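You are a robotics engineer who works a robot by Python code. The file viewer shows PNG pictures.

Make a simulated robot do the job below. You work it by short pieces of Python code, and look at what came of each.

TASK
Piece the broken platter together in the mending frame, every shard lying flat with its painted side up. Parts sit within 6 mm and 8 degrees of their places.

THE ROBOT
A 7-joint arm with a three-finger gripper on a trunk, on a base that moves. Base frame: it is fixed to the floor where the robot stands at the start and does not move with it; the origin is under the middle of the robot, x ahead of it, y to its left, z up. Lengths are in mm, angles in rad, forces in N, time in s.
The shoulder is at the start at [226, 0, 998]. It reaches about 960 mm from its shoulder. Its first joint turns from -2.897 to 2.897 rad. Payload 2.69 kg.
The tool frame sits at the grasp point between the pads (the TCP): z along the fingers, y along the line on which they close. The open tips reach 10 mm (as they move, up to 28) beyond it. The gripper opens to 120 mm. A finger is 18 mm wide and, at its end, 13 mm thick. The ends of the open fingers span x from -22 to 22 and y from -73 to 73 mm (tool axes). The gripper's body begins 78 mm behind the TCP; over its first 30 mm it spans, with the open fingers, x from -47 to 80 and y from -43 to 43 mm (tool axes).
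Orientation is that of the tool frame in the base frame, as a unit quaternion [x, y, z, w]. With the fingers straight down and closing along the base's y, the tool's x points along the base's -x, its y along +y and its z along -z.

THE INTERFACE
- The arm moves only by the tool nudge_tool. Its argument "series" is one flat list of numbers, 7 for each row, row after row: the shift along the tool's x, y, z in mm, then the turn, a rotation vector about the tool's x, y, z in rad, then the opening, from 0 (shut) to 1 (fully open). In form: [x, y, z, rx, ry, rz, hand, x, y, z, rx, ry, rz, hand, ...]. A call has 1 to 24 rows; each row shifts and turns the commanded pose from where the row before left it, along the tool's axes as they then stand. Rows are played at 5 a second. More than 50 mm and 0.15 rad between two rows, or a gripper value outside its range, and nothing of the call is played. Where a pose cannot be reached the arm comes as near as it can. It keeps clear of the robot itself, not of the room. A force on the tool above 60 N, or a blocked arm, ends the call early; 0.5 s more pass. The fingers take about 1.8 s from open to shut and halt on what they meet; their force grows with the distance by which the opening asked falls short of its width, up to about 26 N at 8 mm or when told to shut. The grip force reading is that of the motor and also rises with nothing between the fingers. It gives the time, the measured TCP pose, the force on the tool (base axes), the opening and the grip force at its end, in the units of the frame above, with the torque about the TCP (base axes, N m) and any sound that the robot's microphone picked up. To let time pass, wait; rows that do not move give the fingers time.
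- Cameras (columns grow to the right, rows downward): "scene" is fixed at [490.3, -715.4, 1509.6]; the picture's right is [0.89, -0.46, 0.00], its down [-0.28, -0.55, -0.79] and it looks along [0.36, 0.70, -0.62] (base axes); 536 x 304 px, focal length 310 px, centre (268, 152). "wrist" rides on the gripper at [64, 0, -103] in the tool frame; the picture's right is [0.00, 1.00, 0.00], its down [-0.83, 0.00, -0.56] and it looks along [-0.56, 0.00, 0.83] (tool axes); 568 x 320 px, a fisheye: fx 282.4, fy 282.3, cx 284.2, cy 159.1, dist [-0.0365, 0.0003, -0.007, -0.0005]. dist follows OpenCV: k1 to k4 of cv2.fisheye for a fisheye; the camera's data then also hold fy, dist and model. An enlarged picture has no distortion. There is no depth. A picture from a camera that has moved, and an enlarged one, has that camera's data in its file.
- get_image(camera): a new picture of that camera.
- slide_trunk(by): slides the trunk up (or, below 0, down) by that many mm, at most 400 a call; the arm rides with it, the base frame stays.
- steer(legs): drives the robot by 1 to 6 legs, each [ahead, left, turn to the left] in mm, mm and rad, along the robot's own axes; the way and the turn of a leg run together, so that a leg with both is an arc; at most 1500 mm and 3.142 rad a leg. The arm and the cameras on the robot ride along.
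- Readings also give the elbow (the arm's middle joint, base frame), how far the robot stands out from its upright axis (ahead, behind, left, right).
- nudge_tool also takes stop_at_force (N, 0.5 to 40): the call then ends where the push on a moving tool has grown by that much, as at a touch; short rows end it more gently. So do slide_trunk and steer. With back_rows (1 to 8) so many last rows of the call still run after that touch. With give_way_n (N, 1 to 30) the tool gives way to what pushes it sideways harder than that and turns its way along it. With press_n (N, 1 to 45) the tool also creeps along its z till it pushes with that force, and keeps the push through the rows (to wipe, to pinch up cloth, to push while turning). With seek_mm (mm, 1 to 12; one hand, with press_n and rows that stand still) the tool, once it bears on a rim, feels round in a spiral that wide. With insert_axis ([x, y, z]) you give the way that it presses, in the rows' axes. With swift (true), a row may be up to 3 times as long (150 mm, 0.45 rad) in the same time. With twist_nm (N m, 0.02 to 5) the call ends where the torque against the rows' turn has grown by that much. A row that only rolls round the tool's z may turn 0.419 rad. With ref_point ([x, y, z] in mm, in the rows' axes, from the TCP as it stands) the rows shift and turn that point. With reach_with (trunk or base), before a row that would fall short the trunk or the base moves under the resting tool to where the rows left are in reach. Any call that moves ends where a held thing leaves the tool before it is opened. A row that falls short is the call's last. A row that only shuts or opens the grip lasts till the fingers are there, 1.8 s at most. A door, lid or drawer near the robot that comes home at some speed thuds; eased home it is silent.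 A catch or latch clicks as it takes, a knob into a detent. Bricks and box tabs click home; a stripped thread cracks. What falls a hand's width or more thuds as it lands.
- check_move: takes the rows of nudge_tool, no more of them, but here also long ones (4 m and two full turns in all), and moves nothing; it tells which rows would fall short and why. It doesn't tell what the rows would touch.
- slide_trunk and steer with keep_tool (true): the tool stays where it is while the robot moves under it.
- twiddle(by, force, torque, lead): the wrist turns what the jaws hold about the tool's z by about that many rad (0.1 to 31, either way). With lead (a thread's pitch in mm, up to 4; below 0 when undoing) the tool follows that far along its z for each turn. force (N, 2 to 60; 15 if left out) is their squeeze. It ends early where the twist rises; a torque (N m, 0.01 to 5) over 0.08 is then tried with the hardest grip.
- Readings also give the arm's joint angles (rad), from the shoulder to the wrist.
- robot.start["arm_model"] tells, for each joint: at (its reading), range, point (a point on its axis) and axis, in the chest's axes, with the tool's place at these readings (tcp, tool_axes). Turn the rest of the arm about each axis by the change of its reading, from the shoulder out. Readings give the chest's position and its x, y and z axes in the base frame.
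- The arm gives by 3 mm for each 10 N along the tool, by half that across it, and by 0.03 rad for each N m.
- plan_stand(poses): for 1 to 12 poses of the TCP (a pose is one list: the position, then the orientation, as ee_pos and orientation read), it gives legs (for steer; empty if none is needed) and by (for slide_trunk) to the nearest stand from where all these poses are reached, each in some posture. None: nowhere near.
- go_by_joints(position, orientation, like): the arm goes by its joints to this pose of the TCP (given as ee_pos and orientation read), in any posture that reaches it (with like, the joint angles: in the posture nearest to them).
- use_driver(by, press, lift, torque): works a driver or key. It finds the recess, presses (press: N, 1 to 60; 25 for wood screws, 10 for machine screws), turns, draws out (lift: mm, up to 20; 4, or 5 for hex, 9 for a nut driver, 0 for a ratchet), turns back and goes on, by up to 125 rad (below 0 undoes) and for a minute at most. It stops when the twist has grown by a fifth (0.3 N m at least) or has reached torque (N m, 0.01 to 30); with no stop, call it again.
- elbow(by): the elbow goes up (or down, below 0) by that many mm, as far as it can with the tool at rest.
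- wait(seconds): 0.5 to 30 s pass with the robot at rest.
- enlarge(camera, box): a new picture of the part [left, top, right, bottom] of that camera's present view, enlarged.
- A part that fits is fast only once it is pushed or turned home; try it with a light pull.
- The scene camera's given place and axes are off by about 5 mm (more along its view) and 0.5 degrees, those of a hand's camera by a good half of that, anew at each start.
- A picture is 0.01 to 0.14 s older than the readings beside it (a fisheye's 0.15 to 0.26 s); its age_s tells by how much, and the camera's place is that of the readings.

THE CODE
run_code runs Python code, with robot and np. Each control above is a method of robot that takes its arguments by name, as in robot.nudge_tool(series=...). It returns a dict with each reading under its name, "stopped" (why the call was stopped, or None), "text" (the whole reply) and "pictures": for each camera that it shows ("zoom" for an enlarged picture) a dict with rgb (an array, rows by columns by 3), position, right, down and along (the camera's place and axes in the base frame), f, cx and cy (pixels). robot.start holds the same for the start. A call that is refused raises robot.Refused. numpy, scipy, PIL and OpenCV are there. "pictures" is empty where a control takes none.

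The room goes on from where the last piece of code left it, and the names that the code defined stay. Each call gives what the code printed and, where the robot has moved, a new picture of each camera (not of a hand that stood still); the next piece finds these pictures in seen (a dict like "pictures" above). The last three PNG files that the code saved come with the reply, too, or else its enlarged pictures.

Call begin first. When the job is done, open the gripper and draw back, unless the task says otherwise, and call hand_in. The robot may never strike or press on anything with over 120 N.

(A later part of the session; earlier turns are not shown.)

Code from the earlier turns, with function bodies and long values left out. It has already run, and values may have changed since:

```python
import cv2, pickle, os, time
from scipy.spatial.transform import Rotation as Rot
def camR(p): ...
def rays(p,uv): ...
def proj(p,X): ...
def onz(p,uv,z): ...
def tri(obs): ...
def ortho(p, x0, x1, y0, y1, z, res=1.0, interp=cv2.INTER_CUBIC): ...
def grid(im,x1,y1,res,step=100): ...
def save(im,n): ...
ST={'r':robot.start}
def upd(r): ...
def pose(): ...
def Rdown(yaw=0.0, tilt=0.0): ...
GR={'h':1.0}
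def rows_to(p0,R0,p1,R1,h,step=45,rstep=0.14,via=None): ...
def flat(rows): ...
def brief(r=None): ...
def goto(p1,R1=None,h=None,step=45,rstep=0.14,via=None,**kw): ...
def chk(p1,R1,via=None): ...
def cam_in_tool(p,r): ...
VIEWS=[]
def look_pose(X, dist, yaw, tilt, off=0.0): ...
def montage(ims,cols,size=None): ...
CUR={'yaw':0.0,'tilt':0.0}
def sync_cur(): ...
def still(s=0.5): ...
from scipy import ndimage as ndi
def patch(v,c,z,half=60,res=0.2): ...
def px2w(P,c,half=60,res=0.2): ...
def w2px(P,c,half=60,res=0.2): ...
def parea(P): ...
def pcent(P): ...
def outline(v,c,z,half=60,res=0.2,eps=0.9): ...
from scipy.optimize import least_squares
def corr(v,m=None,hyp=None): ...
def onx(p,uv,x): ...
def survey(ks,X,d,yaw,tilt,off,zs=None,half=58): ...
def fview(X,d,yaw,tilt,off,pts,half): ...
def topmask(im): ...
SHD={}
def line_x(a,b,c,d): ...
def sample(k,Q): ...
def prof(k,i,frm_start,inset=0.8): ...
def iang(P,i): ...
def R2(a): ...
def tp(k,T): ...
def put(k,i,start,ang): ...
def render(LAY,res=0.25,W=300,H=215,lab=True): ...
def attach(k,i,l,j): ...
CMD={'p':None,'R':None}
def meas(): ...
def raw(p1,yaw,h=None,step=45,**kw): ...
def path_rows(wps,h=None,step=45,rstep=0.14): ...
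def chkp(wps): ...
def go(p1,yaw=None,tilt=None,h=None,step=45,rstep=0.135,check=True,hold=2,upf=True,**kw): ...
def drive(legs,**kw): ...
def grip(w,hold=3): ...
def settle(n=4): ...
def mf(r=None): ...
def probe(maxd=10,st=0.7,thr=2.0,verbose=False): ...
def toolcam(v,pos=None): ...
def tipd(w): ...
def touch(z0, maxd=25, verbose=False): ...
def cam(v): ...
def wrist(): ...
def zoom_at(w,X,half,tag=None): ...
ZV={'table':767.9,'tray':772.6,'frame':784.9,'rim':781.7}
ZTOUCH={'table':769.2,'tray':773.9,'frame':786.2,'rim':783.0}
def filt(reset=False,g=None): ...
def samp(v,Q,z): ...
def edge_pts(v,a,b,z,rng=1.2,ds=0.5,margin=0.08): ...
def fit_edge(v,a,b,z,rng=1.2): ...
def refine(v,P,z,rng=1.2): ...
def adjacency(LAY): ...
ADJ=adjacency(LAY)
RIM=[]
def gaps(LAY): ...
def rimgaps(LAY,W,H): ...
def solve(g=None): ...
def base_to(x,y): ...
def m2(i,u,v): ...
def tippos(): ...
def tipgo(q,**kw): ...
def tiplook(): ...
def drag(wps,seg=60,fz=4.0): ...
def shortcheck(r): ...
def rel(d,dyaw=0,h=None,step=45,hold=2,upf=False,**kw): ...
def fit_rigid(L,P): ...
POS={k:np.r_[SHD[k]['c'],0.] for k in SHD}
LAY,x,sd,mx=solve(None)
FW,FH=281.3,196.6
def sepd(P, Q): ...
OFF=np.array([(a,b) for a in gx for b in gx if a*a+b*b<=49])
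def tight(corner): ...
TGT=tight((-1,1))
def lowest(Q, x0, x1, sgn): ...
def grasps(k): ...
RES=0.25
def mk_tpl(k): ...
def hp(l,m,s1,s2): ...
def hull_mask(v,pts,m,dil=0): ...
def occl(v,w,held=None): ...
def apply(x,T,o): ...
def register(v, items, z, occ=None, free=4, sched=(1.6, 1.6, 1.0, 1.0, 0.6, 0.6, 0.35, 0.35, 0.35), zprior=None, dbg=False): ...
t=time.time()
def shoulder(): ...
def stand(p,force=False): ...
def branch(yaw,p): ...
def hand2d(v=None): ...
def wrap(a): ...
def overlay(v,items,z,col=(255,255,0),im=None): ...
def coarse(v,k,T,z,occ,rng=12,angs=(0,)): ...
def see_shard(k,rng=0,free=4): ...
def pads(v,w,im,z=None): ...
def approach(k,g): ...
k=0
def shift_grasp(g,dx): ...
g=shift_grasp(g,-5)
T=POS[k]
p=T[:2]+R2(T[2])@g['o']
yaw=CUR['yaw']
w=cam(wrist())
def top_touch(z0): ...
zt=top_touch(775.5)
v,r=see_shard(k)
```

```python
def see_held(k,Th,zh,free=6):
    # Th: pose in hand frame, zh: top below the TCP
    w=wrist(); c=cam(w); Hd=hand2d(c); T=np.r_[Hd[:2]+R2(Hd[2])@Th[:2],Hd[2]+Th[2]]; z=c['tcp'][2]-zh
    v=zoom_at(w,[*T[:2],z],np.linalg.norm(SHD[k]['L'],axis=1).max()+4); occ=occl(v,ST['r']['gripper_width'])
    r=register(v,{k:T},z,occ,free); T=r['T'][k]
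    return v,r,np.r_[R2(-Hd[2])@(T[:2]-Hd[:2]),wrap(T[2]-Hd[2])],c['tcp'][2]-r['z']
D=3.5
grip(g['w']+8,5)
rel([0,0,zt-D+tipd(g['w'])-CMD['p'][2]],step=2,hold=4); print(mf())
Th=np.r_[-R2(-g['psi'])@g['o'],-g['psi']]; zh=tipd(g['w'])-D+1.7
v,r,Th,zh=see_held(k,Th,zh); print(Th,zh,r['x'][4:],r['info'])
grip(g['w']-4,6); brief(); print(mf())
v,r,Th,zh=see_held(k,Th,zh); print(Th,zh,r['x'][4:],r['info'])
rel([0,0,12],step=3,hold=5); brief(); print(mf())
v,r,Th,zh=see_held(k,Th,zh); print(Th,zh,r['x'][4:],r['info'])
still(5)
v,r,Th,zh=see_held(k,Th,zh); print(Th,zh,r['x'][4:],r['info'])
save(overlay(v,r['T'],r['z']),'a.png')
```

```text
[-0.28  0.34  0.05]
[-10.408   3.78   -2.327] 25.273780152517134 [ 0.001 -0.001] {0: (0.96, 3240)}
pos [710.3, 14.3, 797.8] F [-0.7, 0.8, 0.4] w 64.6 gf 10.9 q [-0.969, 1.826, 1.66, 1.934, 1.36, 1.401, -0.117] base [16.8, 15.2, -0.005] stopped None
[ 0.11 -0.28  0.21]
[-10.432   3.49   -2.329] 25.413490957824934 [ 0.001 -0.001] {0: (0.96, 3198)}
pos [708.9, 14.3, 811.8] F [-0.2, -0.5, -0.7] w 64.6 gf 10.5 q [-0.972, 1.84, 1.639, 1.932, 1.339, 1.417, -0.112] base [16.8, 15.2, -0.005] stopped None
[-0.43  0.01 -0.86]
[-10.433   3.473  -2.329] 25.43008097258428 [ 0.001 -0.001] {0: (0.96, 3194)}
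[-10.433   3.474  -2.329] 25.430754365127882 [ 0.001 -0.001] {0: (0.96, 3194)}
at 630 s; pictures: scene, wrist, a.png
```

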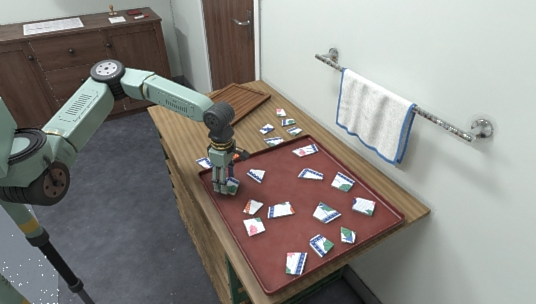

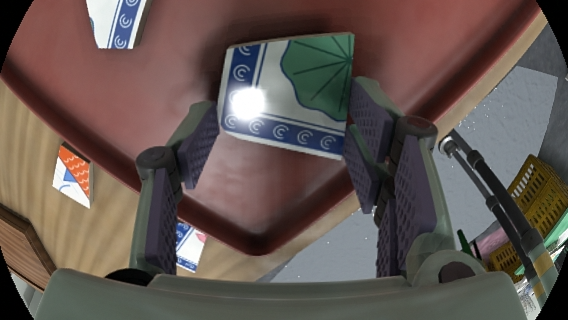

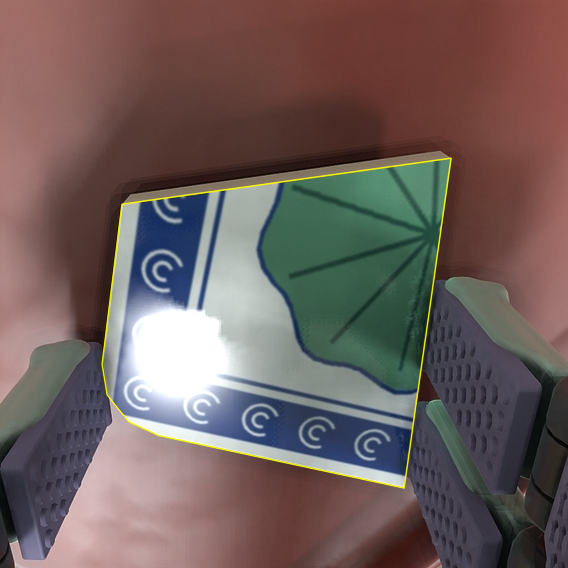

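```python
FR=np.array([935.4,526.05,np.radians(29.9)])
def comp(A,B): return np.r_[A[:2]+R2(A[2])@B[:2],A[2]+B[2]]
def inv(A): return np.r_[-R2(-A[2])@A[:2],-A[2]]
HELD=dict(k=k,g=g,Th=Th,zh=zh,D=D,w=ST['r']['gripper_width'])
def tcpz(bottom):   # TCP height for a given height of the held shard's underside over the frame floor
    return 777.2+bottom+9+HELD['zh']-1.7
def carry(Tf,bottom=25):
    Hd=comp(comp(FR,Tf),inv(HELD['Th']))
    go([*CMD['p'][:2],880],step=25); stand(Hd[:2]); yaw,q7=branch(Hd[2],Hd[:2])
    go([*Hd[:2],880],yaw,0); go([*Hd[:2],tcpz(bottom)],step=20); settle(4); print('q7',ST['r']['joint angles'][6])
    v,r,Th,zh=see_held(HELD['k'],HELD['Th'],HELD['zh']); print('in hand',Th-HELD['Th'],zh-HELD['zh'],r['x'][4:],r['info']); HELD['Th'],HELD['zh']=Th,zh
def frameortho(v,z,c=(0,0),half=(150,110),res=0.25):
    X,Y=np.meshgrid(c[0]+np.arange(-half[0],half[0],res),c[1]+np.arange(half[1],-half[1],-res))
    Wp=np.stack([X,Y],-1)@R2(FR[2]).T+FR[:2]; uv=proj(v,np.dstack([Wp,np.full(X.shape,z)])).astype(np.float32)
    im=cv2.remap(v['rgb'],uv[...,0],uv[...,1],cv2.INTER_CUBIC)
    f=lambda P:np.round(np.c_[(P[:,0]-c[0]+half[0])/res,(c[1]+half[1]-P[:,1])/res]*16).astype(np.int32)
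    return im,f
def drawrim(im,f,col=(0,255,0)):
    P=np.array([(-FW/2,-FH/2),(FW/2,-FH/2),(FW/2,FH/2),(-FW/2,FH/2)])
    for i in range(4):
        a,b=P[i],P[(i+1)%4]
        for s in np.arange(0,1,0.04): cv2.polylines(im,[f(np.array([a+(b-a)*s,a+(b-a)*(s+0.012)]))],False,col,1,cv2.LINE_AA,4)
    return im
carry(TGT[0]+[5,-5,0],12)
w=wrist(); v=zoom_at(w,[*comp(FR,TGT[0])[:2],783],65); im,f=frameortho(v,ZV['rim'],TGT[0][:2],(60,60),0.15); save(drawrim(im,f),'a.png')
```

```text
q7 -1.585
in hand [-0.056 -0.057  0.   ] -0.0008138458557596095 [0.002 0.003] {0: (1.0, 3197)}
at 644 s; pictures: scene, wrist, a.png
```

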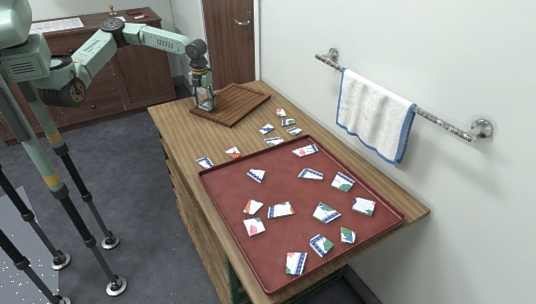

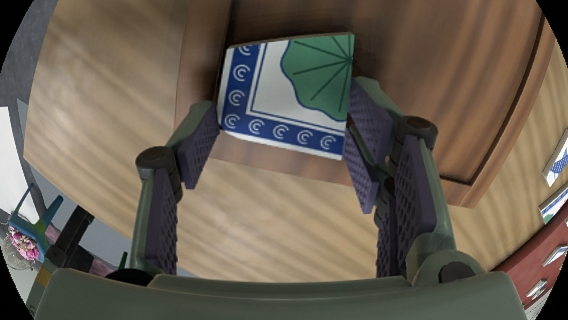

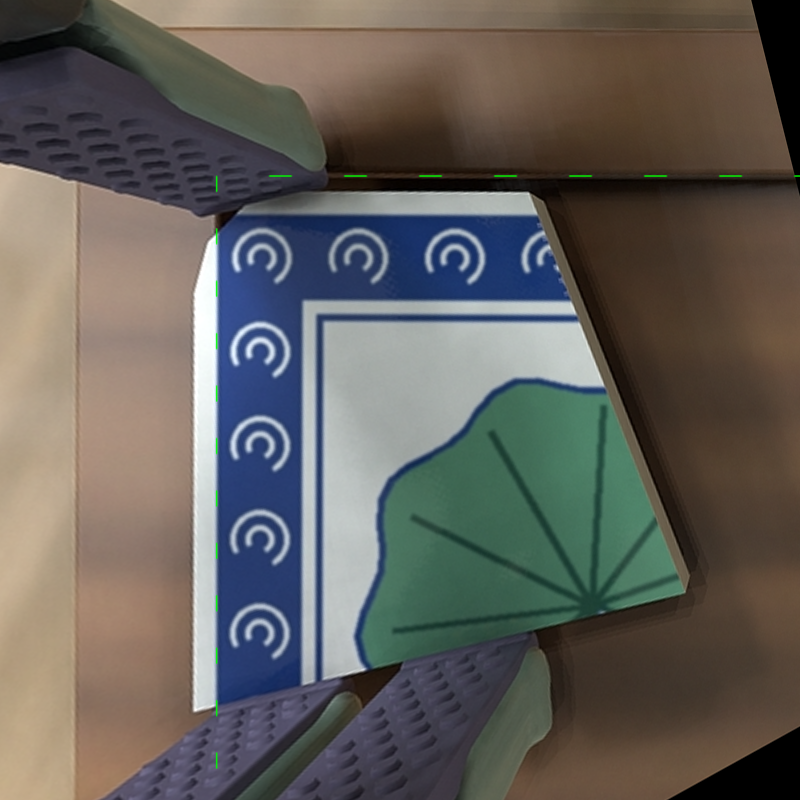

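```python
def fvec(d): return np.r_[R2(FR[2])@np.array(d[:2],float),d[2] if len(d)>2 else 0]
def feel(d,maxd,st=0.3,thr=1.5):
    d=np.array(d,float); d/=np.linalg.norm(d); u=fvec(d); f0=mf(rel([0,0,0],hold=8)); log=[]
    for i in range(int(maxd/st)):
        f=mf(rel(u*st,hold=6))-f0; log.append((round((i+1)*st,2),round(float(-f@u),1)))
        if -f@u>thr: break
    return log
rel([0,0,tcpz(3)-CMD['p'][2]],step=2,hold=4); print(mf())
L=probe(5,0.4,1.5); print([(round(z-tcpz(0),2),f) for z,f in L]); rel([0,0,2.0])
rel(fvec([0,3])); print(feel([0,1],4)); rel(fvec([0,-0.8]))
rel(fvec([-2.5,0])); print(feel([-1,0],4)); 
v,r,Th,zh=see_held(0,HELD['Th'],HELD['zh']); print(Th-HELD['Th'],zh-HELD['zh'],comp(inv(FR),r['T'][0])-TGT[0])
w=wrist(); v=zoom_at(w,[*comp(FR,TGT[0])[:2],783],65); im,f=frameortho(v,ZV['rim'],TGT[0][:2],(60,60),0.15); save(drawrim(im,f),'a.png')
```

```text
[ 0.25  0.41 -0.31]
[(np.float64(2.6), -0.19), (np.float64(2.2), -0.32), (np.float64(1.8), -0.19), (np.float64(1.4), 0.03), (np.float64(1.0), -0.06), (np.float64(0.6), -0.02), (np.float64(0.2), -0.24), (np.float64(-0.2), 0.67), (np.float64(-0.6), 0.5), (np.float64(-1.0), 3.06)]
[(0.3, -0.2), (0.6, -0.1), (0.9, -0.2), (1.2, -0.1), (1.5, 0.5), (1.8, 0.5), (2.1, 0.7), (2.4, 0.5), (2.7, 2.4)]
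[(0.3, 0.3), (0.6, 0.0), (0.9, 0.3), (1.2, 0.1), (1.5, -0.0), (1.8, 0.1), (2.1, 0.4), (2.4, 0.3), (2.7, 2.1)]
[-0.086  0.123 -0.   ] -0.0428439151795601 [ 0.645  0.462 -6.287]
at 694 s; pictures: scene, wrist, a.png
```

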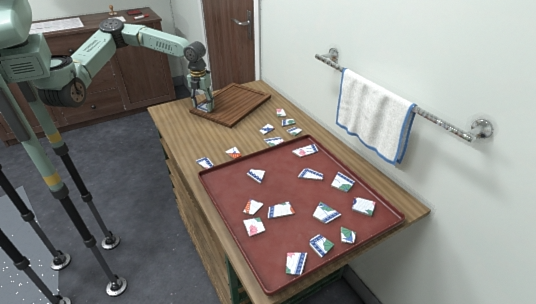

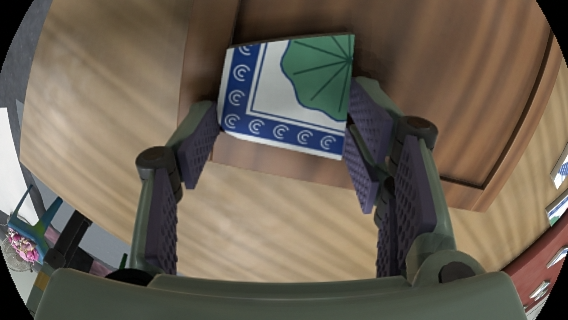

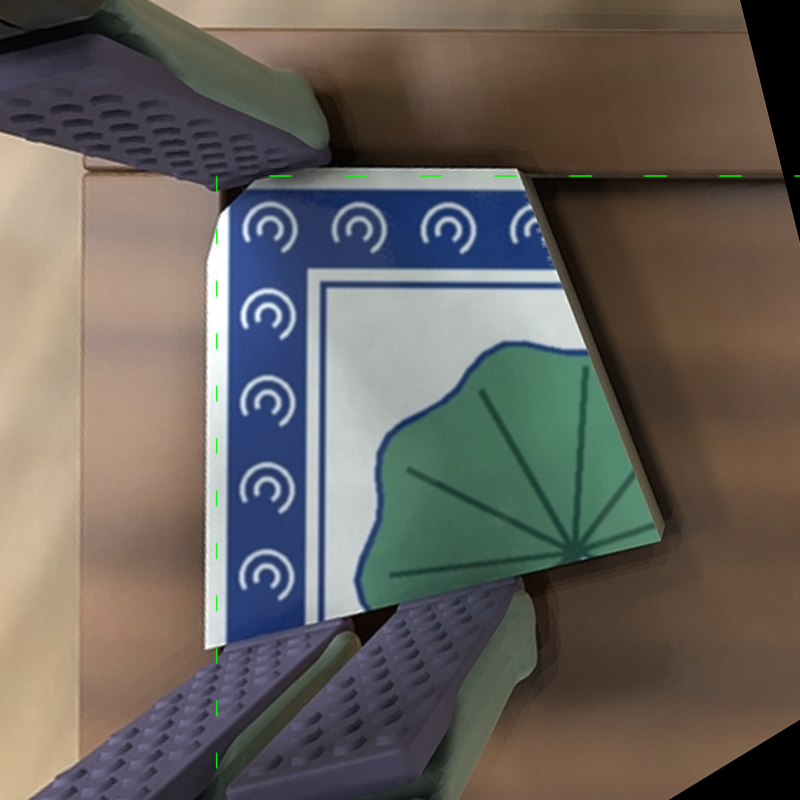

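```python
rel(fvec([0.2,0,-1.0]),hold=4); print(mf())
grip(HELD['w']+7,5); rel([0,0,20],step=5); rel([0,0,40],upf=True)
MAP={0:TGT[0].copy()}; SHD[0]['on']='frame'
def overview(yaw=None):
    yaw=2.09 if yaw is None else yaw
    p,R=look_pose([*FR[:2],783],300,yaw,0.3,0.22); 
    if CMD['p'][2]<860: go([*CMD['p'][:2],870])
    go(p,yaw,0.3,h=1); settle(4); w=wrist(); vs={}
    for sx in (-1,0,1):
        for sy in (-1,1):
            vs[sx,sy]=zoom_at(w,[*comp(FR,np.array([sx*108,sy*62,0]))[:2],783],72)
    return vs
OV=overview()
def mosaic(vs,z,res=0.25,half=(170,128)):
    out=None
    for (sx,sy),v in vs.items():
        im,f=frameortho(v,z,(0,0),half,res)
        X,Y=np.meshgrid(np.arange(-half[0],half[0],res),np.arange(half[1],-half[1],-res))
        m=(np.clip(np.round(X/108),-1,1)==sx)&(np.where(Y>=0,1,-1)==sy)
        if out is None: out=np.zeros_like(im)
        out[m]=im[m]
    return out,f
im,f=mosaic(OV,ZV['rim']); save(drawrim(im,f),'a.png'); print(comp(inv(FR),np.r_[OV[0,1]['position'][:2],0]),OV[0,1]['position'])
```

```text
[ 0.32 -0.29 -0.04]
[ -1.238 -16.353  -0.522] [ 942.478  511.257 1078.12 ]
at 705 s; pictures: scene, wrist, a.png
```

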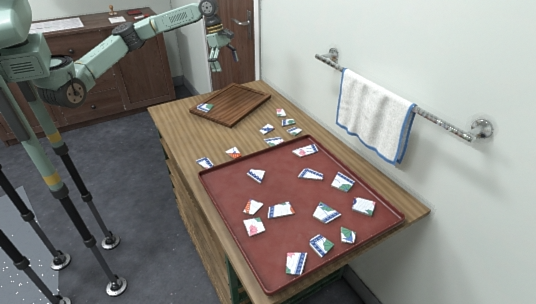

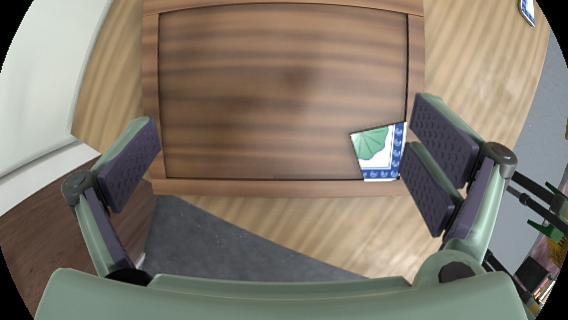

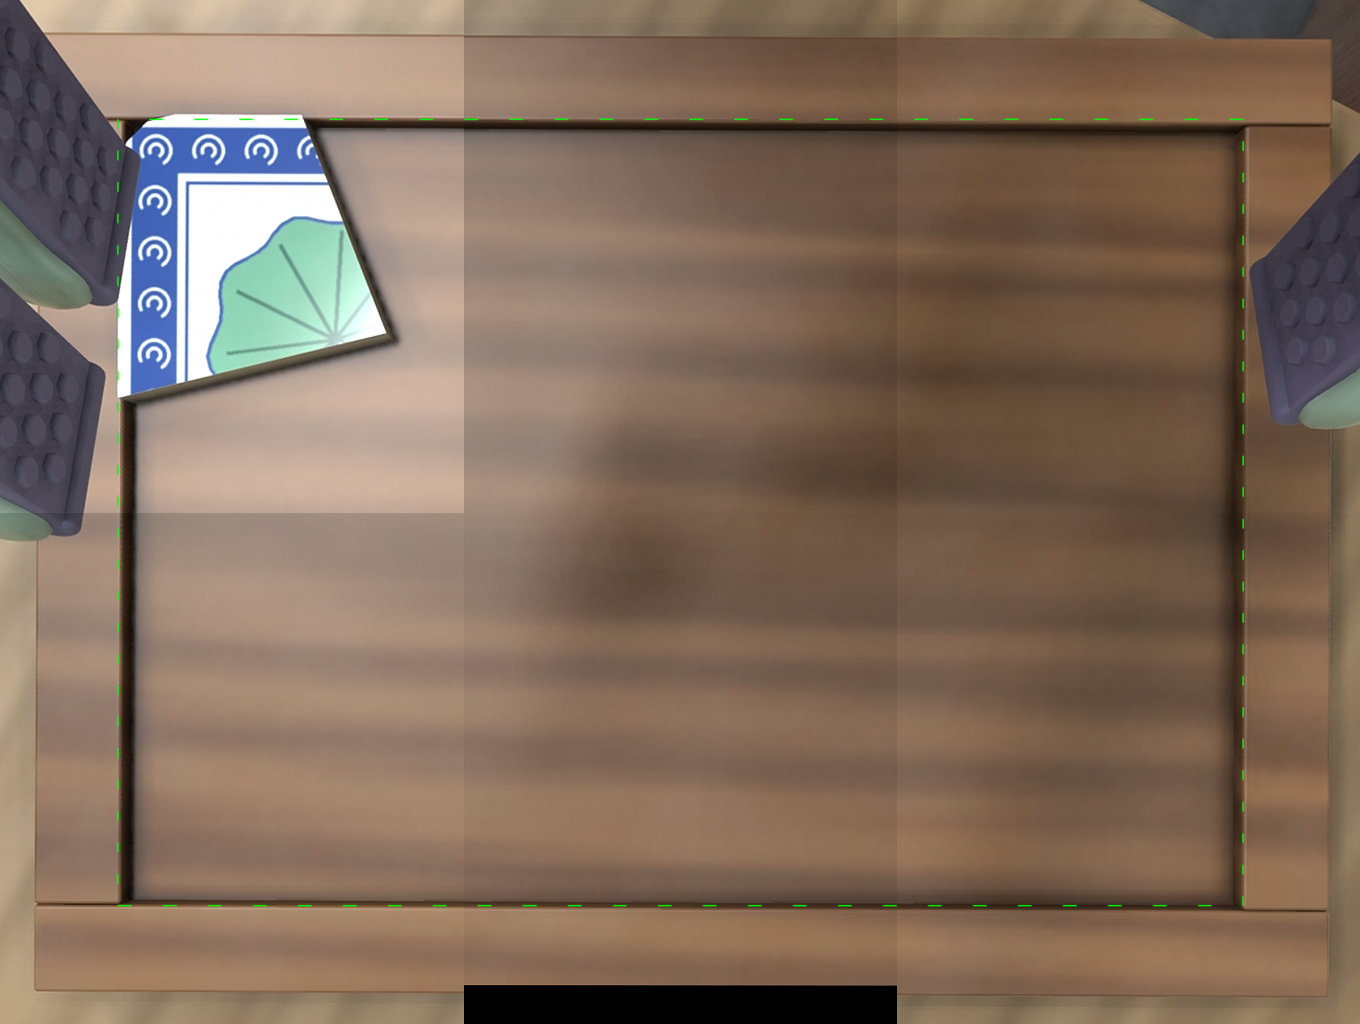

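```python
def overview(yaw=2.09):
    p,R=look_pose([*FR[:2],783],375,yaw,0.3,0.24)
    if CMD['p'][2]<860: go([*CMD['p'][:2],870])
    go(p,yaw,0.3,h=1); w=wrist(); vs={}
    for sx in (-1,0,1):
        for sy in (-1,1):
            vs[sx,sy]=zoom_at(w,[*comp(FR,np.array([sx*103,sy*55,0]))[:2],783],78)
    return vs
def fit_frame(vs,z):
    pts=[]
    for ax,sg,half,ln in ((1,1,119.7,161.7),(1,-1,119.7,161.7),(0,1,161.7,119.7),(0,-1,161.7,119.7)):
        for s in np.arange(-ln+6,ln-6,2.0):
            q=np.array([s,sg*half]) if ax==1 else np.array([sg*half,s]); n=np.eye(2)[ax]*sg; t=np.eye(2)[1-ax]
            v=vs[int(np.clip(np.round(q[0]/103),-1,1)),1 if q[1]>0 else -1]; o=np.arange(-4,4,0.05)
            Q=(q+o[None,:,None]*n+np.linspace(-1,1,7)[:,None,None]*t)@R2(FR[2]).T+FR[:2]; C=samp(v,Q,z).mean(0)
            if np.isnan(C).any(): continue
            f=np.log(C[:,1]+5)-np.log(C[:,0]+5); gq=ndi.gaussian_filter1d(f,5,order=1); gq[:12]=0; gq[-12:]=0; j=gq.argmax()
            wv=np.maximum(gq-0.5*gq[j],0)*(np.abs(o-o[j])<0.8); pts.append((*(q+n*(wv*o).sum()/max(wv.sum(),1e-12)),ax,sg))
    pts=np.array(pts); ax=pts[:,2].astype(int)
    def f(x):
        Q=(pts[:,:2]-x[:2])@R2(x[2]); return Q[np.arange(len(Q)),ax]*pts[:,3]-np.where(ax==0,x[3],x[4])/2
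    s=least_squares(f,[0,0,0,323.4,239.4],loss='soft_l1',f_scale=0.3); s=least_squares(f,s.x,loss='cauchy',f_scale=0.15)
    return comp(FR,s.x[:3]),s.x[3:],np.median(np.abs(s.fun)),(np.abs(s.fun)<0.3).mean()
def best_view(vs,q): return vs[int(np.clip(np.round(q[0]/103),-1,1)),1 if q[1]>0 else -1]
OV=overview()
Fn,WH,md,fr=fit_frame(OV,ZV['rim']); print(Fn,np.degrees(Fn[2]),WH,md,fr)
r=register(best_view(OV,MAP[0]),{0:comp(Fn,MAP[0])},784.7,None,4); print(r['z'],r['info'],comp(inv(Fn),r['T'][0])-TGT[0])
r=register(best_view(OV,MAP[0]),{0:comp(Fn,MAP[0])},784.7,None,3); print(r['z'],r['info'],comp(inv(Fn),r['T'][0])-TGT[0])
FR=Fn
im,f=mosaic(OV,ZV['rim']); save(drawrim(im,f),'a.png')
```

```text
[936.069 522.59    0.521] 29.84108622260488 [323.2  239.54] 0.2709257555293334 0.5166666666666667
783.4416399863723 {0: (0.99, 3240)} [ 1.002  0.615 -0.008]
784.7 {0: (0.99, 3240)} [ 1.43   0.308 -0.008]
at 706 s; pictures: scene, wrist, a.png
```

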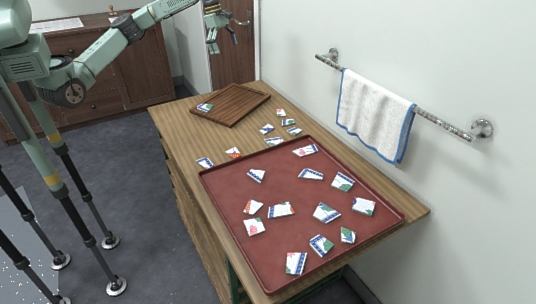

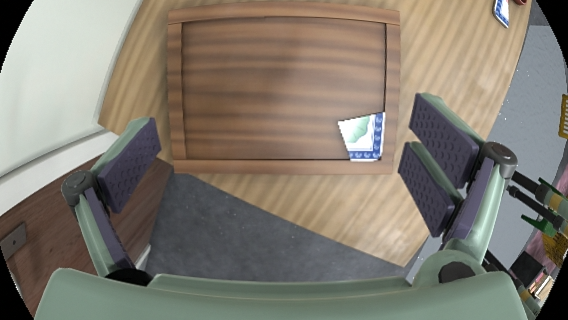

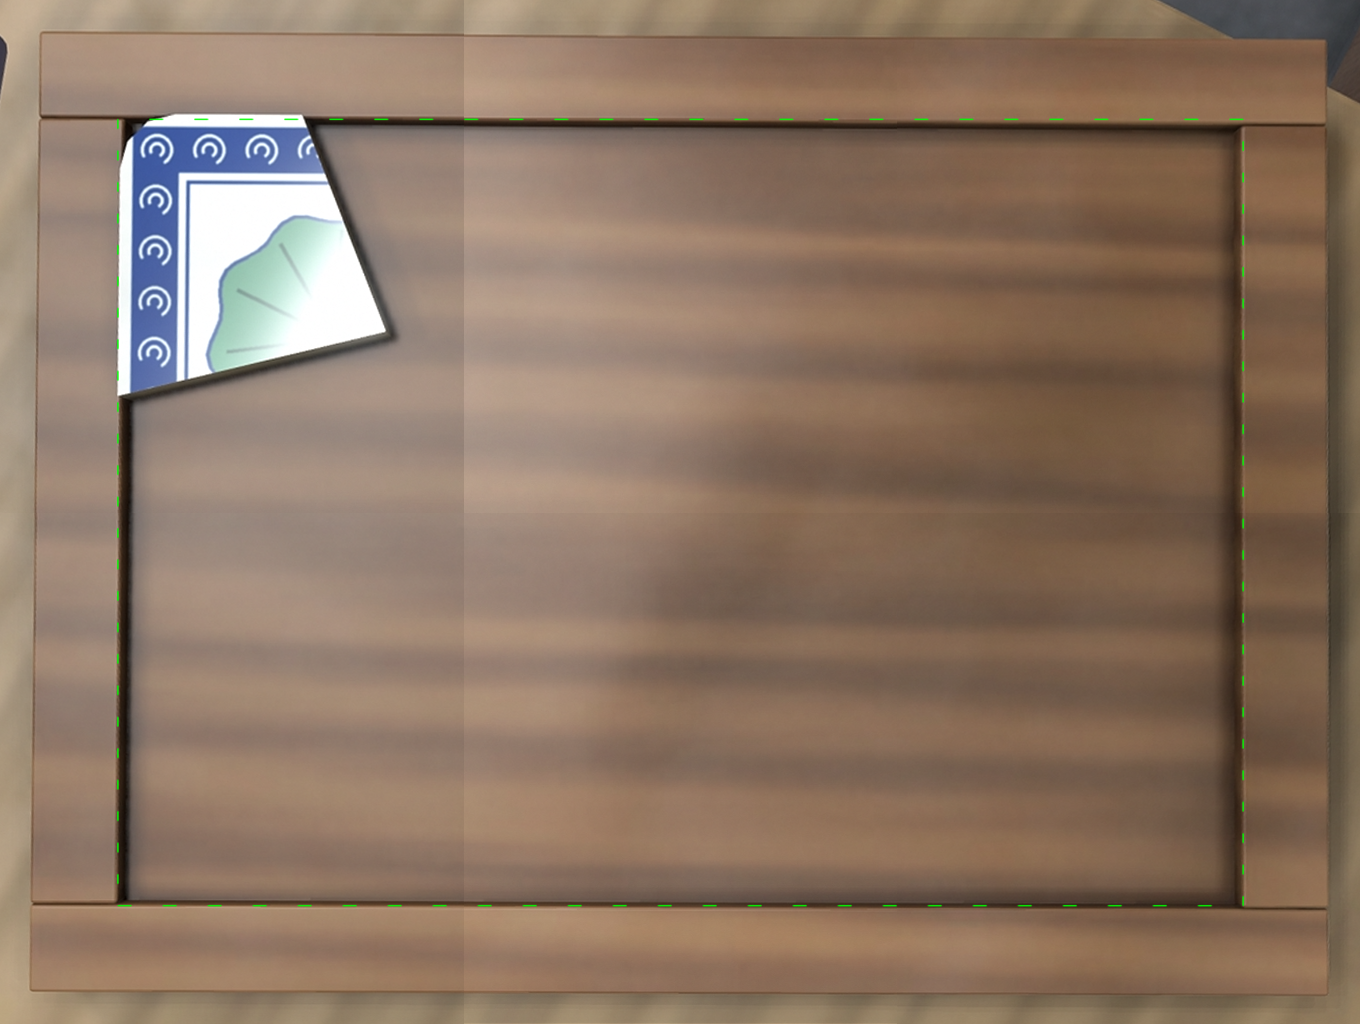

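```python
def wrist():
    still(0.6)
    w=dict(robot.get_image(camera='wrist')['pictures']['wrist'])
    w['ee']=np.array(ST['r']['ee_pos']); w['quat']=np.array(ST['r']['orientation']); w['cmd']=CMD['p'].copy()
    return w
FR=np.array([935.4,526.05,np.radians(29.9)])
for yaw in (2.09,2.09,0.52,3.66):
    try: OV=overview(yaw)
    except RuntimeError as e: print(e); continue
    Fn,WH,md,fr=fit_frame(OV,ZV['rim']); print(Fn,np.degrees(Fn[2]),WH,md,fr,Rot.from_matrix(OV[0,1]['Rt']@CMD['R'].T).as_rotvec())
    r=register(best_view(OV,MAP[0]),{0:comp(Fn,MAP[0])},784.7,None,4); print(r['z'],r['info'],comp(inv(Fn),r['T'][0])-TGT[0])
    r=register(best_view(OV,MAP[0]),{0:comp(Fn,MAP[0])},784.7,None,3); print(r['z'],r['info'],comp(inv(Fn),r['T'][0])-TGT[0])
    if yaw==2.09: im,f=mosaic(OV,ZV['rim']); save(drawrim(im,f),'a.png')
```

```text
[935.488 525.316   0.515] 29.527845363346074 [323.715 240.037] 0.08047659179337074 0.9722222222222222 [-0.004 -0.002 -0.001]
784.5365500300607 {0: (0.99, 3240)} [0.537 0.116 0.001]
784.7 {0: (0.99, 3240)} [0.592 0.075 0.001]
[935.498 525.325   0.515] 29.52838474202986 [323.71  240.035] 0.08051770428988902 0.9722222222222222 [-0.004 -0.002 -0.001]
784.5367264407033 {0: (0.99, 3240)} [0.537 0.11  0.001]
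784.7 {0: (0.99, 3240)} [0.593 0.069 0.001]
unreachable: would fall short: row 3, 4 (row 3: joint 6 at its end (1 is at the shoulder); short by 3.0 mm and 0.209 rad; no clear posture reaches the last pose from here; it does with the base 100.0 mm ahead and 0.0 to the left; it does with the tool turned by [0.262, -0.454, 0.0] rad about the base axes; with reach_with the robot looks for a place from which the rows are in reach)
[682.472 382.788   0.516] 29.587355705748287 [-259.006  240.285] 0.049540705572582056 0.9928741092636579 [-0.003 -0.004 -0.002]
Traceback (most recent call last):
  File "code53", line 12, in <module>
    r=register(best_view(OV,MAP[0]),{0:comp(Fn,MAP[0])},784.7,None,4); print(r['z'],r['info'],comp(inv(Fn),r['T'][0])-TGT[0])
                                                                             ~^^^^^
TypeError: 'NoneType' object is not subscriptable
at 712 s; pictures: scene, wrist, a.png
```

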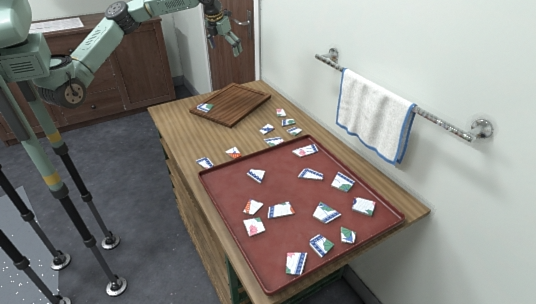

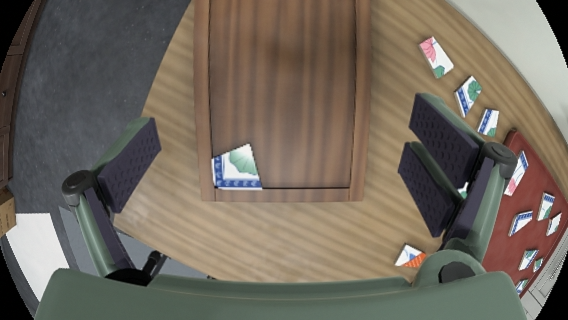

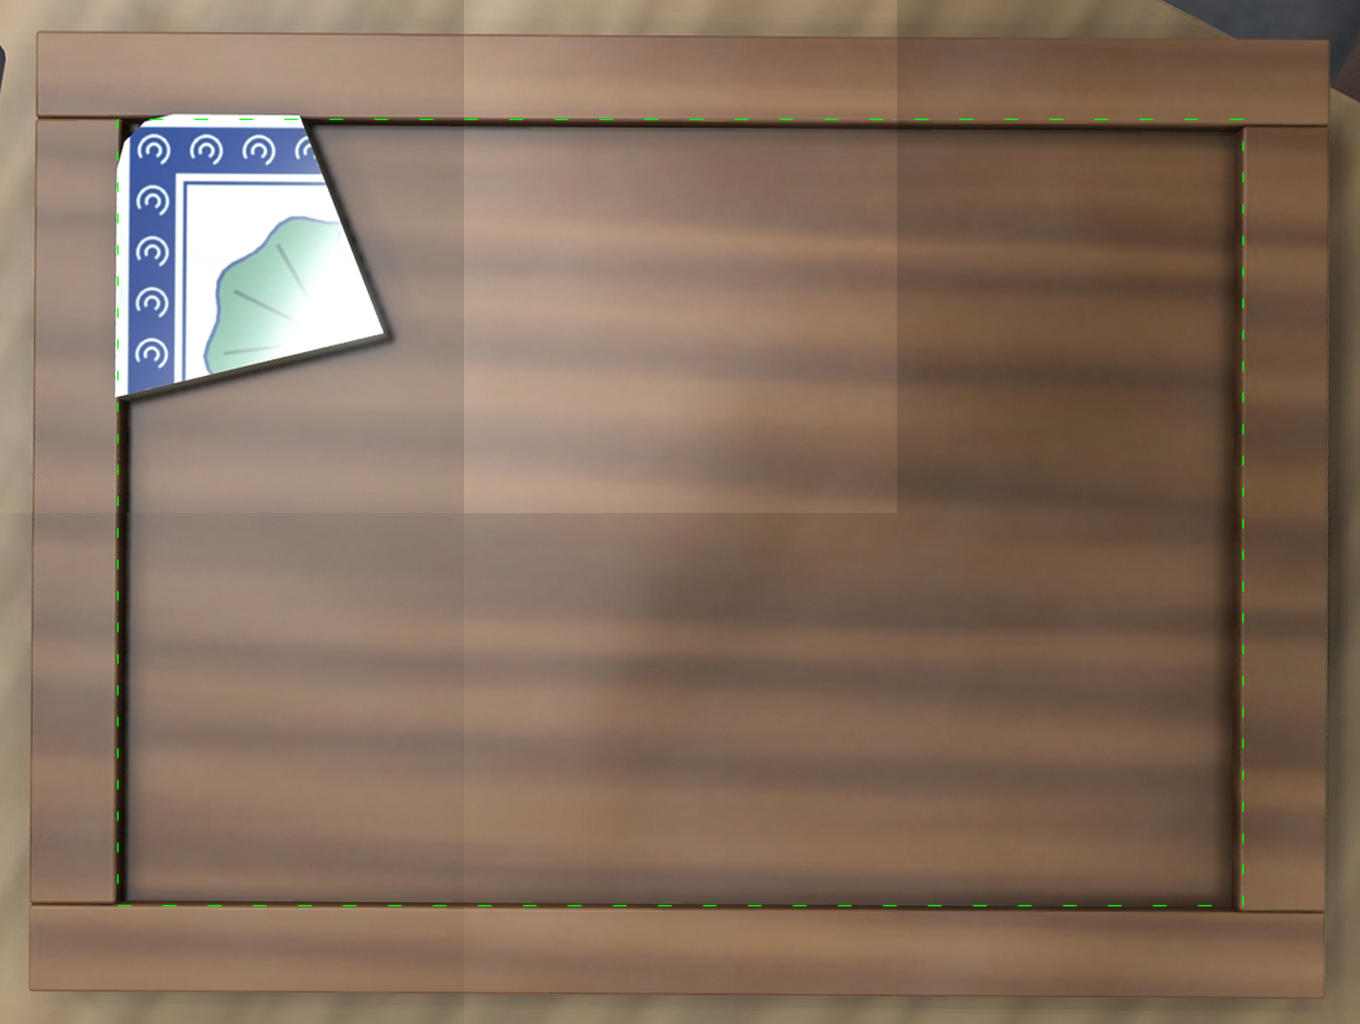

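```python
FW,FH=280.2,196.5; TGT=tight((-1,1)); FR=np.array([935.5,525.3,np.radians(29.53)]); ZV['frame']=784.7
NOM={k:T.copy() for k,T in LAY.items()}
MAP[0]=TGT[0]+[0.0,0.1,0.001]
def register(v,items,z,occ=None,free=4,sched=(1.6,1.6,1.0,1.0,0.6,0.6,0.35,0.35,0.35),views=None):
    o=np.mean([T[:2] for T in items.values()],0); x=np.zeros(6)
    for s1 in sched:
        H=np.zeros((6,6)); b=np.zeros(6); info={}
        for k,T0 in items.items():
            if views is not None: v,occ=views[k]
            img=v['rgb'].astype(np.float32); c=v['position']
            s=SHD[k]; T=apply(x,T0,o); Wp=s['Q']@R2(T[2]).T+T[:2]; d=Wp-(o+x[:2]); Z=z+x[3]+d@x[4:6]
            uv=proj(v,np.dstack([Wp,Z])).astype(np.float32)
            m=(s['ins']>0.8)&(uv[...,0]>1)&(uv[...,1]>1)&(uv[...,0]<img.shape[1]-2)&(uv[...,1]<img.shape[0]-2)
            if occ is not None: m&=cv2.remap(occ,uv[...,0],uv[...,1],cv2.INTER_NEAREST)==0
            if m.sum()*RES**2<60: continue
            l=np.log(cv2.remap(img,uv[...,0],uv[...,1],cv2.INTER_LINEAR)+25)
            A=hp(l,m,s1,s1*2.5+0.6); B=hp(s['tpl'],m,s1,s1*2.5+0.6); mm=cv2.erode(m.astype(np.uint8),np.ones((3,3),np.uint8))>0
            mf_=mm.astype(np.float32); bl=lambda u: cv2.GaussianBlur(u.sum(2)*mf_,(0,0),3/RES)
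            ab,aa,bb=bl(A*B),bl(A*A),bl(B*B)
            gain=np.clip(np.sqrt((aa+1e-4)/(bb+1e-4)),0.4,1.6); ncc=ab/np.sqrt((aa+1e-4)*(bb+1e-4))
            wt=(np.clip(ncc,0.15,1)**(1 if s1>0.9 else 3))[mm]
            B=B*gain[...,None]; gy,gx_=np.gradient((A+B)/2,RES,axis=(0,1))
            g=np.stack([gx_[mm],gy[mm]],-1)@R2(T[2]).T; r=(A-B)[mm]
            dd=d[mm]; e=(Wp[mm]-c[:2])/(c[2]-Z[mm])[:,None]
            gz=np.einsum('ncx,nx->nc',g,e)
            J=np.stack([g[...,0],g[...,1],-g[...,0]*dd[:,1:2]+g[...,1]*dd[:,0:1],gz,gz*dd[:,0:1],gz*dd[:,1:2]],-1)
            Jw=(J*wt[:,None,None]).reshape(-1,6); H+=Jw.T@J.reshape(-1,6); b+=Jw.T@r.ravel()
            info[k]=(round(float((A*B)[mm].sum()/np.sqrt((A*A)[mm].sum()*(B*B)[mm].sum())),2),int(mm.sum()*RES**2))
        n=3 if s1>0.9 else free
        if not info: return None
        dx=-np.linalg.solve(H[:n,:n]+1e-6*np.eye(n),b[:n]); x[:n]+=dx
    return dict(x=x,o=o,T={k:apply(x,T,o) for k,T in items.items()},z=z+x[3],info=info,last=float(np.abs(dx[:2]).max()),sd=np.sqrt(np.diag(np.linalg.inv(H[:3,:3]+1e-9*np.eye(3)))))
def pick(k,g,D=3.5,pre=8):
    T=POS[k]; p=T[:2]+R2(T[2])@g['o']; zt0=ZTOUCH[SHD[k]['on']]
    rel([*(p-CMD['p'][:2]),0],dyaw=wrap(T[2]+g['psi']-hand2d()[2])); grip(max(10,min(40,g['w']-18)),5)
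    zt=top_touch(zt0+2.4)
    grip(g['w']+pre,5)
    Th0=np.r_[-R2(-g['psi'])@g['o'],-g['psi']]
    v,r,Th,zh=see_held(k,Th0,CMD['p'][2]-zt+1.7,4); voff=zh-(CMD['p'][2]-zt); print('top %.2f vis-touch %.2f'%(zt,voff),'err',Th-Th0)
    assert np.abs((Th-Th0)[:2]).max()<2.5 and 0.5<voff<3
    if np.abs((Th-Th0)[:2]).max()>0.6: rel([*(R2(CUR['yaw'])@(Th-Th0)[:2]),0])
    f0=mf(rel([0,0,0],hold=4))
    rel([0,0,zt-D+tipd(g['w'])-CMD['p'][2]],step=1.5,hold=4); df=mf()-f0
    if np.linalg.norm(df)>2: rel([0,0,8]); raise RuntimeError('finger landed on something %s'%df)
    grip(g['w']-4.2,7); wd=ST['r']['gripper_width']; print('width %.1f (planned %.1f) force %.1f'%(wd,g['w'],ST['r']['grasp_force']))
    v,r,Th1,zh1=see_held(k,Th0,tipd(g['w'])-D+voff)
    rel([0,0,6],step=2,hold=3)
    v,r,Th,zh=see_held(k,Th1,zh1); print('held',Th-Th0,'slip',Th-Th1,round(zh-zh1,2),'zh %.2f'%zh,'tilt',r['x'][4:],r['info'])
    save(overlay(v,r['T'],r['z']),'a.png')
    HELD.update(k=k,g=g,Th=Th,zh=zh,w=wd,voff=voff,D=tipd(wd)-(zh-voff)); print('depth %.2f'%HELD['D'])
    assert abs(zh-zh1)<0.7 and np.abs(r['x'][4:]).max()<0.03
def tcpz(bottom): return 777.2+bottom+9+HELD['zh']-HELD['voff']
def gsel(k,i): return [g for g in grasps(k) if g['i']==i][0]
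for k in range(1,13): POS[k]=POS[k]+[1,2,-0.008]
k=1; g=gsel(1,2); print(g); v,r=approach(k,g)
```

```text
{'cost': np.float64(1.907542374632339), 'i': 2, 'psi': np.float64(1.9188579548426112), 'x0': np.float64(-3.0), 'w': np.float64(52.18265740478312), 'al': 0, 'xc': np.float64(-7.524127985823795), 'marg': np.float64(17.475872014176204), 'vert': True, 'o': array([ 7.259, -0.558])}
yaw 1.91 q7 guess 0.29
seen [822.629  20.078  -0.035] 772.4171778053127 {1: (0.94, 2092)}
seen [822.739  19.385  -0.036] 771.9539288653089 {1: (0.96, 2092)} q7 0.37
at 727 s; pictures: scene, wrist, a.png
```

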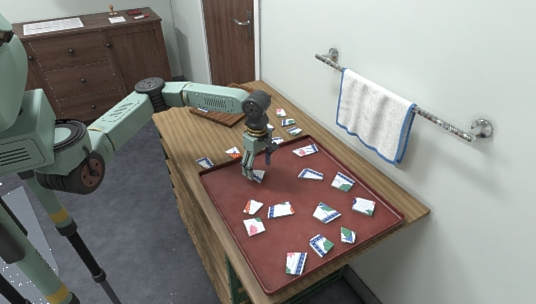

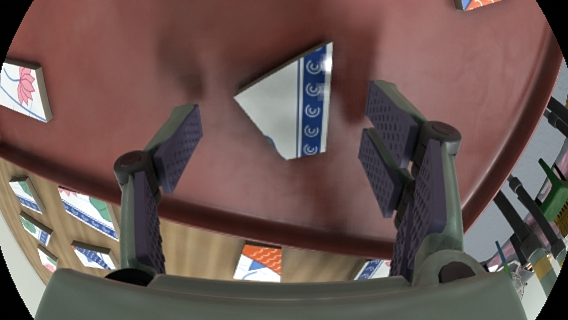

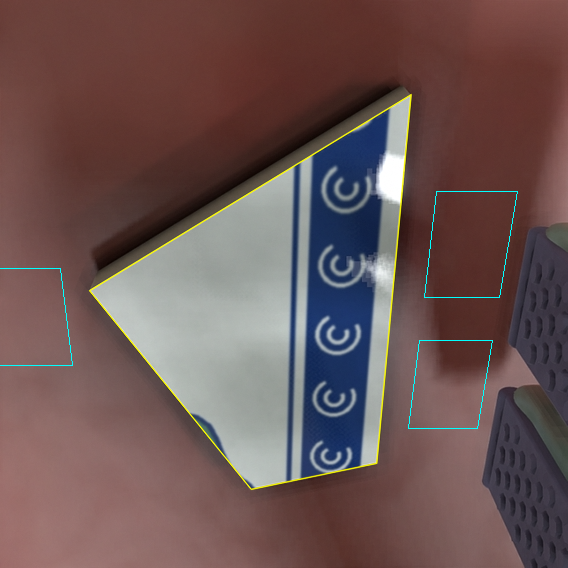

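```python
g=shift_grasp(g,-3); pick(k,g)
```

```text
top 774.60 vis-touch 2.20 err [0.54  0.028 0.004]
width 51.9 (planned 52.2) force 9.9
held [ 0.554 -0.284 -0.001] slip [0.014 0.032 0.   ] -0.12 zh 26.55 tilt [0.002 0.005] {1: (0.99, 2067)}
depth 3.46
at 750 s; pictures: scene, wrist, a.png
```

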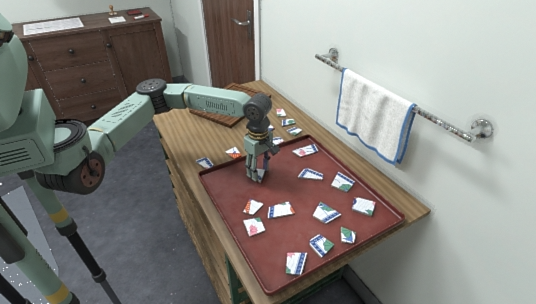

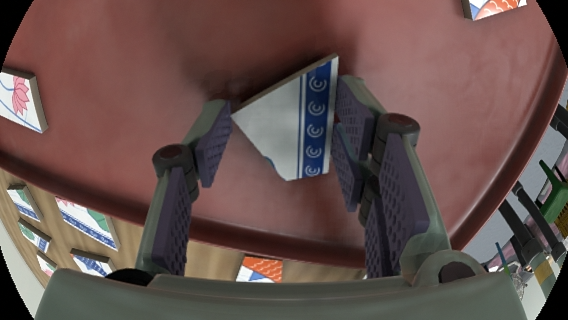

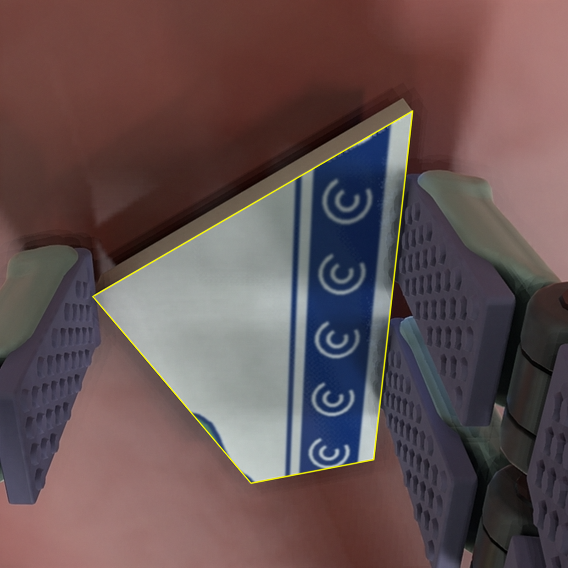

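```python
def contacts(k,T,M=None):
    M=MAP if M is None else M; P=tp(k,T); out=[]
    for a_,i,b_,j,f0,f1 in ADJ:
        if k not in (a_,b_): continue
        l=b_ if a_==k else a_
        if l not in M: continue
        A=P if a_==k else tp(a_,M[a_]); B=P if b_==k else tp(b_,M[b_])
        a,b=A[i],A[(i+1)%len(A)]; c,d=B[j],B[(j+1)%len(B)]; u=(d-c)/np.linalg.norm(d-c); n=np.array([u[1],-u[0]])
        out.append((l,[(a+(b-a)*f-c)@n for f in (f0,f1)],-n if a_==k else n))
    for kk,i,n in RIM:
        if kk==k: out.append(('rimT' if (n[0]<0 or n[1]>0) else 'rimS',[abs(n[0])*FW/2+abs(n[1])*FH/2-P[m%len(P)]@n for m in (i,i+1)],n))
    return out
def target(k,gap=0.05):
    def f(T):
        r=[]
        for l,gs,n in contacts(k,T):
            for g_ in gs: r.append((g_-gap)*(4 if g_<gap else (0 if l=='rimS' else 1)))
        return np.r_[r,(T[:2]-TGT[k][:2])*0.05,(T[2]-TGT[k][2])*40]
    return least_squares(f,TGT[k]).x
def clearance(k,T,offs):
    B=tp(k,T)[None]+offs[:,None]; c=np.minimum(FW/2-np.abs(B[...,0]).max(1),FH/2-np.abs(B[...,1]).max(1))
    for l in MAP:
        if l!=k: c=np.minimum(c,sepd(B,tp(l,MAP[l])))
    return c
def insertion(k,T,cap=2.2):
    c=clearance(k,T,OFF); j=np.argmax(np.minimum(c,cap)-0.04*np.linalg.norm(OFF,axis=1)); return OFF[j],c[j]
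def see_rel(nmax=3,show=False):
    k=HELD['k']; wd=ST['r']['gripper_width']; w=wrist(); c=cam(w); Hd=hand2d(c); T=comp(Hd,HELD['Th']); z=c['tcp'][2]-HELD['zh']
    v=zoom_at(w,[*T[:2],z],np.linalg.norm(SHD[k]['L'],axis=1).max()+4)
    r=register(v,{k:T},z,occl(v,wd),4,sched=(1.0,0.6,0.35,0.35,0.35)); T=r['T'][k]; z=r['z']; Th=comp(inv(Hd),T); Th[2]=HELD['Th'][2]+wrap(Th[2]-HELD['Th'][2])
    slip=np.r_[Th-HELD['Th'],c['tcp'][2]-z-HELD['zh']]
    if np.abs(slip[[0,1,3]]).max()>0.35: print('  in-hand change',slip,r['info'])
    HELD['Th']=Th; HELD['zh']=c['tcp'][2]-z
    occ=occl(c,wd,(k,T,z)); cand=[]
    for l in MAP:
        s=SHD[l]; Tl=comp(FR,MAP[l]); m=(s['ins']>1)[::6,::6]; Wp=s['Q'][::6,::6][m]@R2(Tl[2]).T+Tl[:2]; uv=np.round(proj(c,np.c_[Wp,np.full(len(Wp),ZV['frame'])])).astype(int)
        ok=(uv[:,0]>60)&(uv[:,0]<508)&(uv[:,1]>2)&(uv[:,1]<262); ok[ok]=occ[uv[ok,1],uv[ok,0]]==0
        if ok.sum()*2.25>250:
            cen=Wp[ok].mean(0); cand.append((ok.sum()*2.25/(1+(np.linalg.norm(cen-c['position'][:2])/90)**2)/(1+(np.linalg.norm(cen-T[:2])/70)**2),l,cen,np.linalg.norm(Wp[ok]-cen,axis=1).max()))
    cand=sorted(cand,key=lambda t:-t[0])[:nmax]; views={}
    for _,l,cen,rad in cand:
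        vl=zoom_at(w,[*cen,ZV['frame']],rad+3); views[l]=(vl,occl(vl,wd,(k,T,z)))
    if not views:
        print('  no neighbour visible'); Tf=comp(inv(FR),T); Tf[2]=TGT[k][2]+wrap(Tf[2]-TGT[k][2]); return Tf,z-ZV['frame'],FR,Hd,{}
    rn=register(None,{l:comp(FR,MAP[l]) for l in views},ZV['frame'],None,4,views=views)
    Fp=apply(rn['x'],FR,rn['o']); Tf=comp(inv(Fp),T); Tf[2]=TGT[k][2]+wrap(Tf[2]-TGT[k][2])
    if show:
        vv=zoom_at(w,[*T[:2],785],80); im=overlay(vv,{l:comp(Fp,MAP[l]) for l in MAP},rn['z']); save(overlay(vv,{k:T},z,(255,0,255),im),'b.png')
    return Tf,z-rn['z'],Fp,Hd,rn['info']
def servo(Td,tol=0.25,n=3,show=False,tag=''):
    for it in range(n+1):
        Tf,hb,Fp,Hd,info=see_rel(show=show); e=Tf-Td
        print(' ',tag,'err %.2f %.2f %.4f  bottom %.2f (cmd %.2f)'%(*e,hb,CMD['p'][2]-tcpz(0)),info)
        if (np.abs(e[:2]).max()<tol and abs(e[2])<0.005) or it==n: break
        assert np.abs(e[:2]).max()<9 and abs(e[2])<0.06
        Hn=comp(comp(Fp,Td),inv(HELD['Th'])); rel([*(Hn[:2]-Hd[:2]),0],dyaw=wrap(Hn[2]-Hd[2]),step=1.5)
    return Tf,hb
def hover(k):
    T=target(k); off,cl=insertion(k,T); HELD.update(T=T,Tin=T+[*off,0],cl=cl)
    print('target-TGT',T-TGT[k],'offset',off,'clear %.2f'%cl,[(l,np.round(gs,2)) for l,gs,n in contacts(k,T)])
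    carry(HELD['Tin'],14)
    return servo(HELD['Tin'],0.3,3,True,'hover')
hover(1)
```

```text
target-TGT [0.011 0.08  0.002] offset [ 2.25 -1.75] clear 2.29 [(0, array([0.05, 0.08])), ('rimT', array([0.09, 0.05]))]
q7 0.161
in hand [-0.186 -0.068 -0.   ] 0.05043161709807009 [ 0.006 -0.001] {1: (0.98, 2069)}
  hover err -0.13 -1.64 -0.0054  bottom 13.39 (cmd 13.82) {0: (1.0, 2999)}
  hover err 0.09 -0.32 0.0027  bottom 13.26 (cmd 13.73) {0: (1.0, 2963)}
  hover err -0.34 0.63 0.0036  bottom 12.76 (cmd 13.92) {0: (1.0, 2947)}
  hover err 0.20 -0.22 -0.0061  bottom 13.69 (cmd 13.80) {0: (1.0, 2949)}
at 766 s; pictures: scene, wrist, b.png
```

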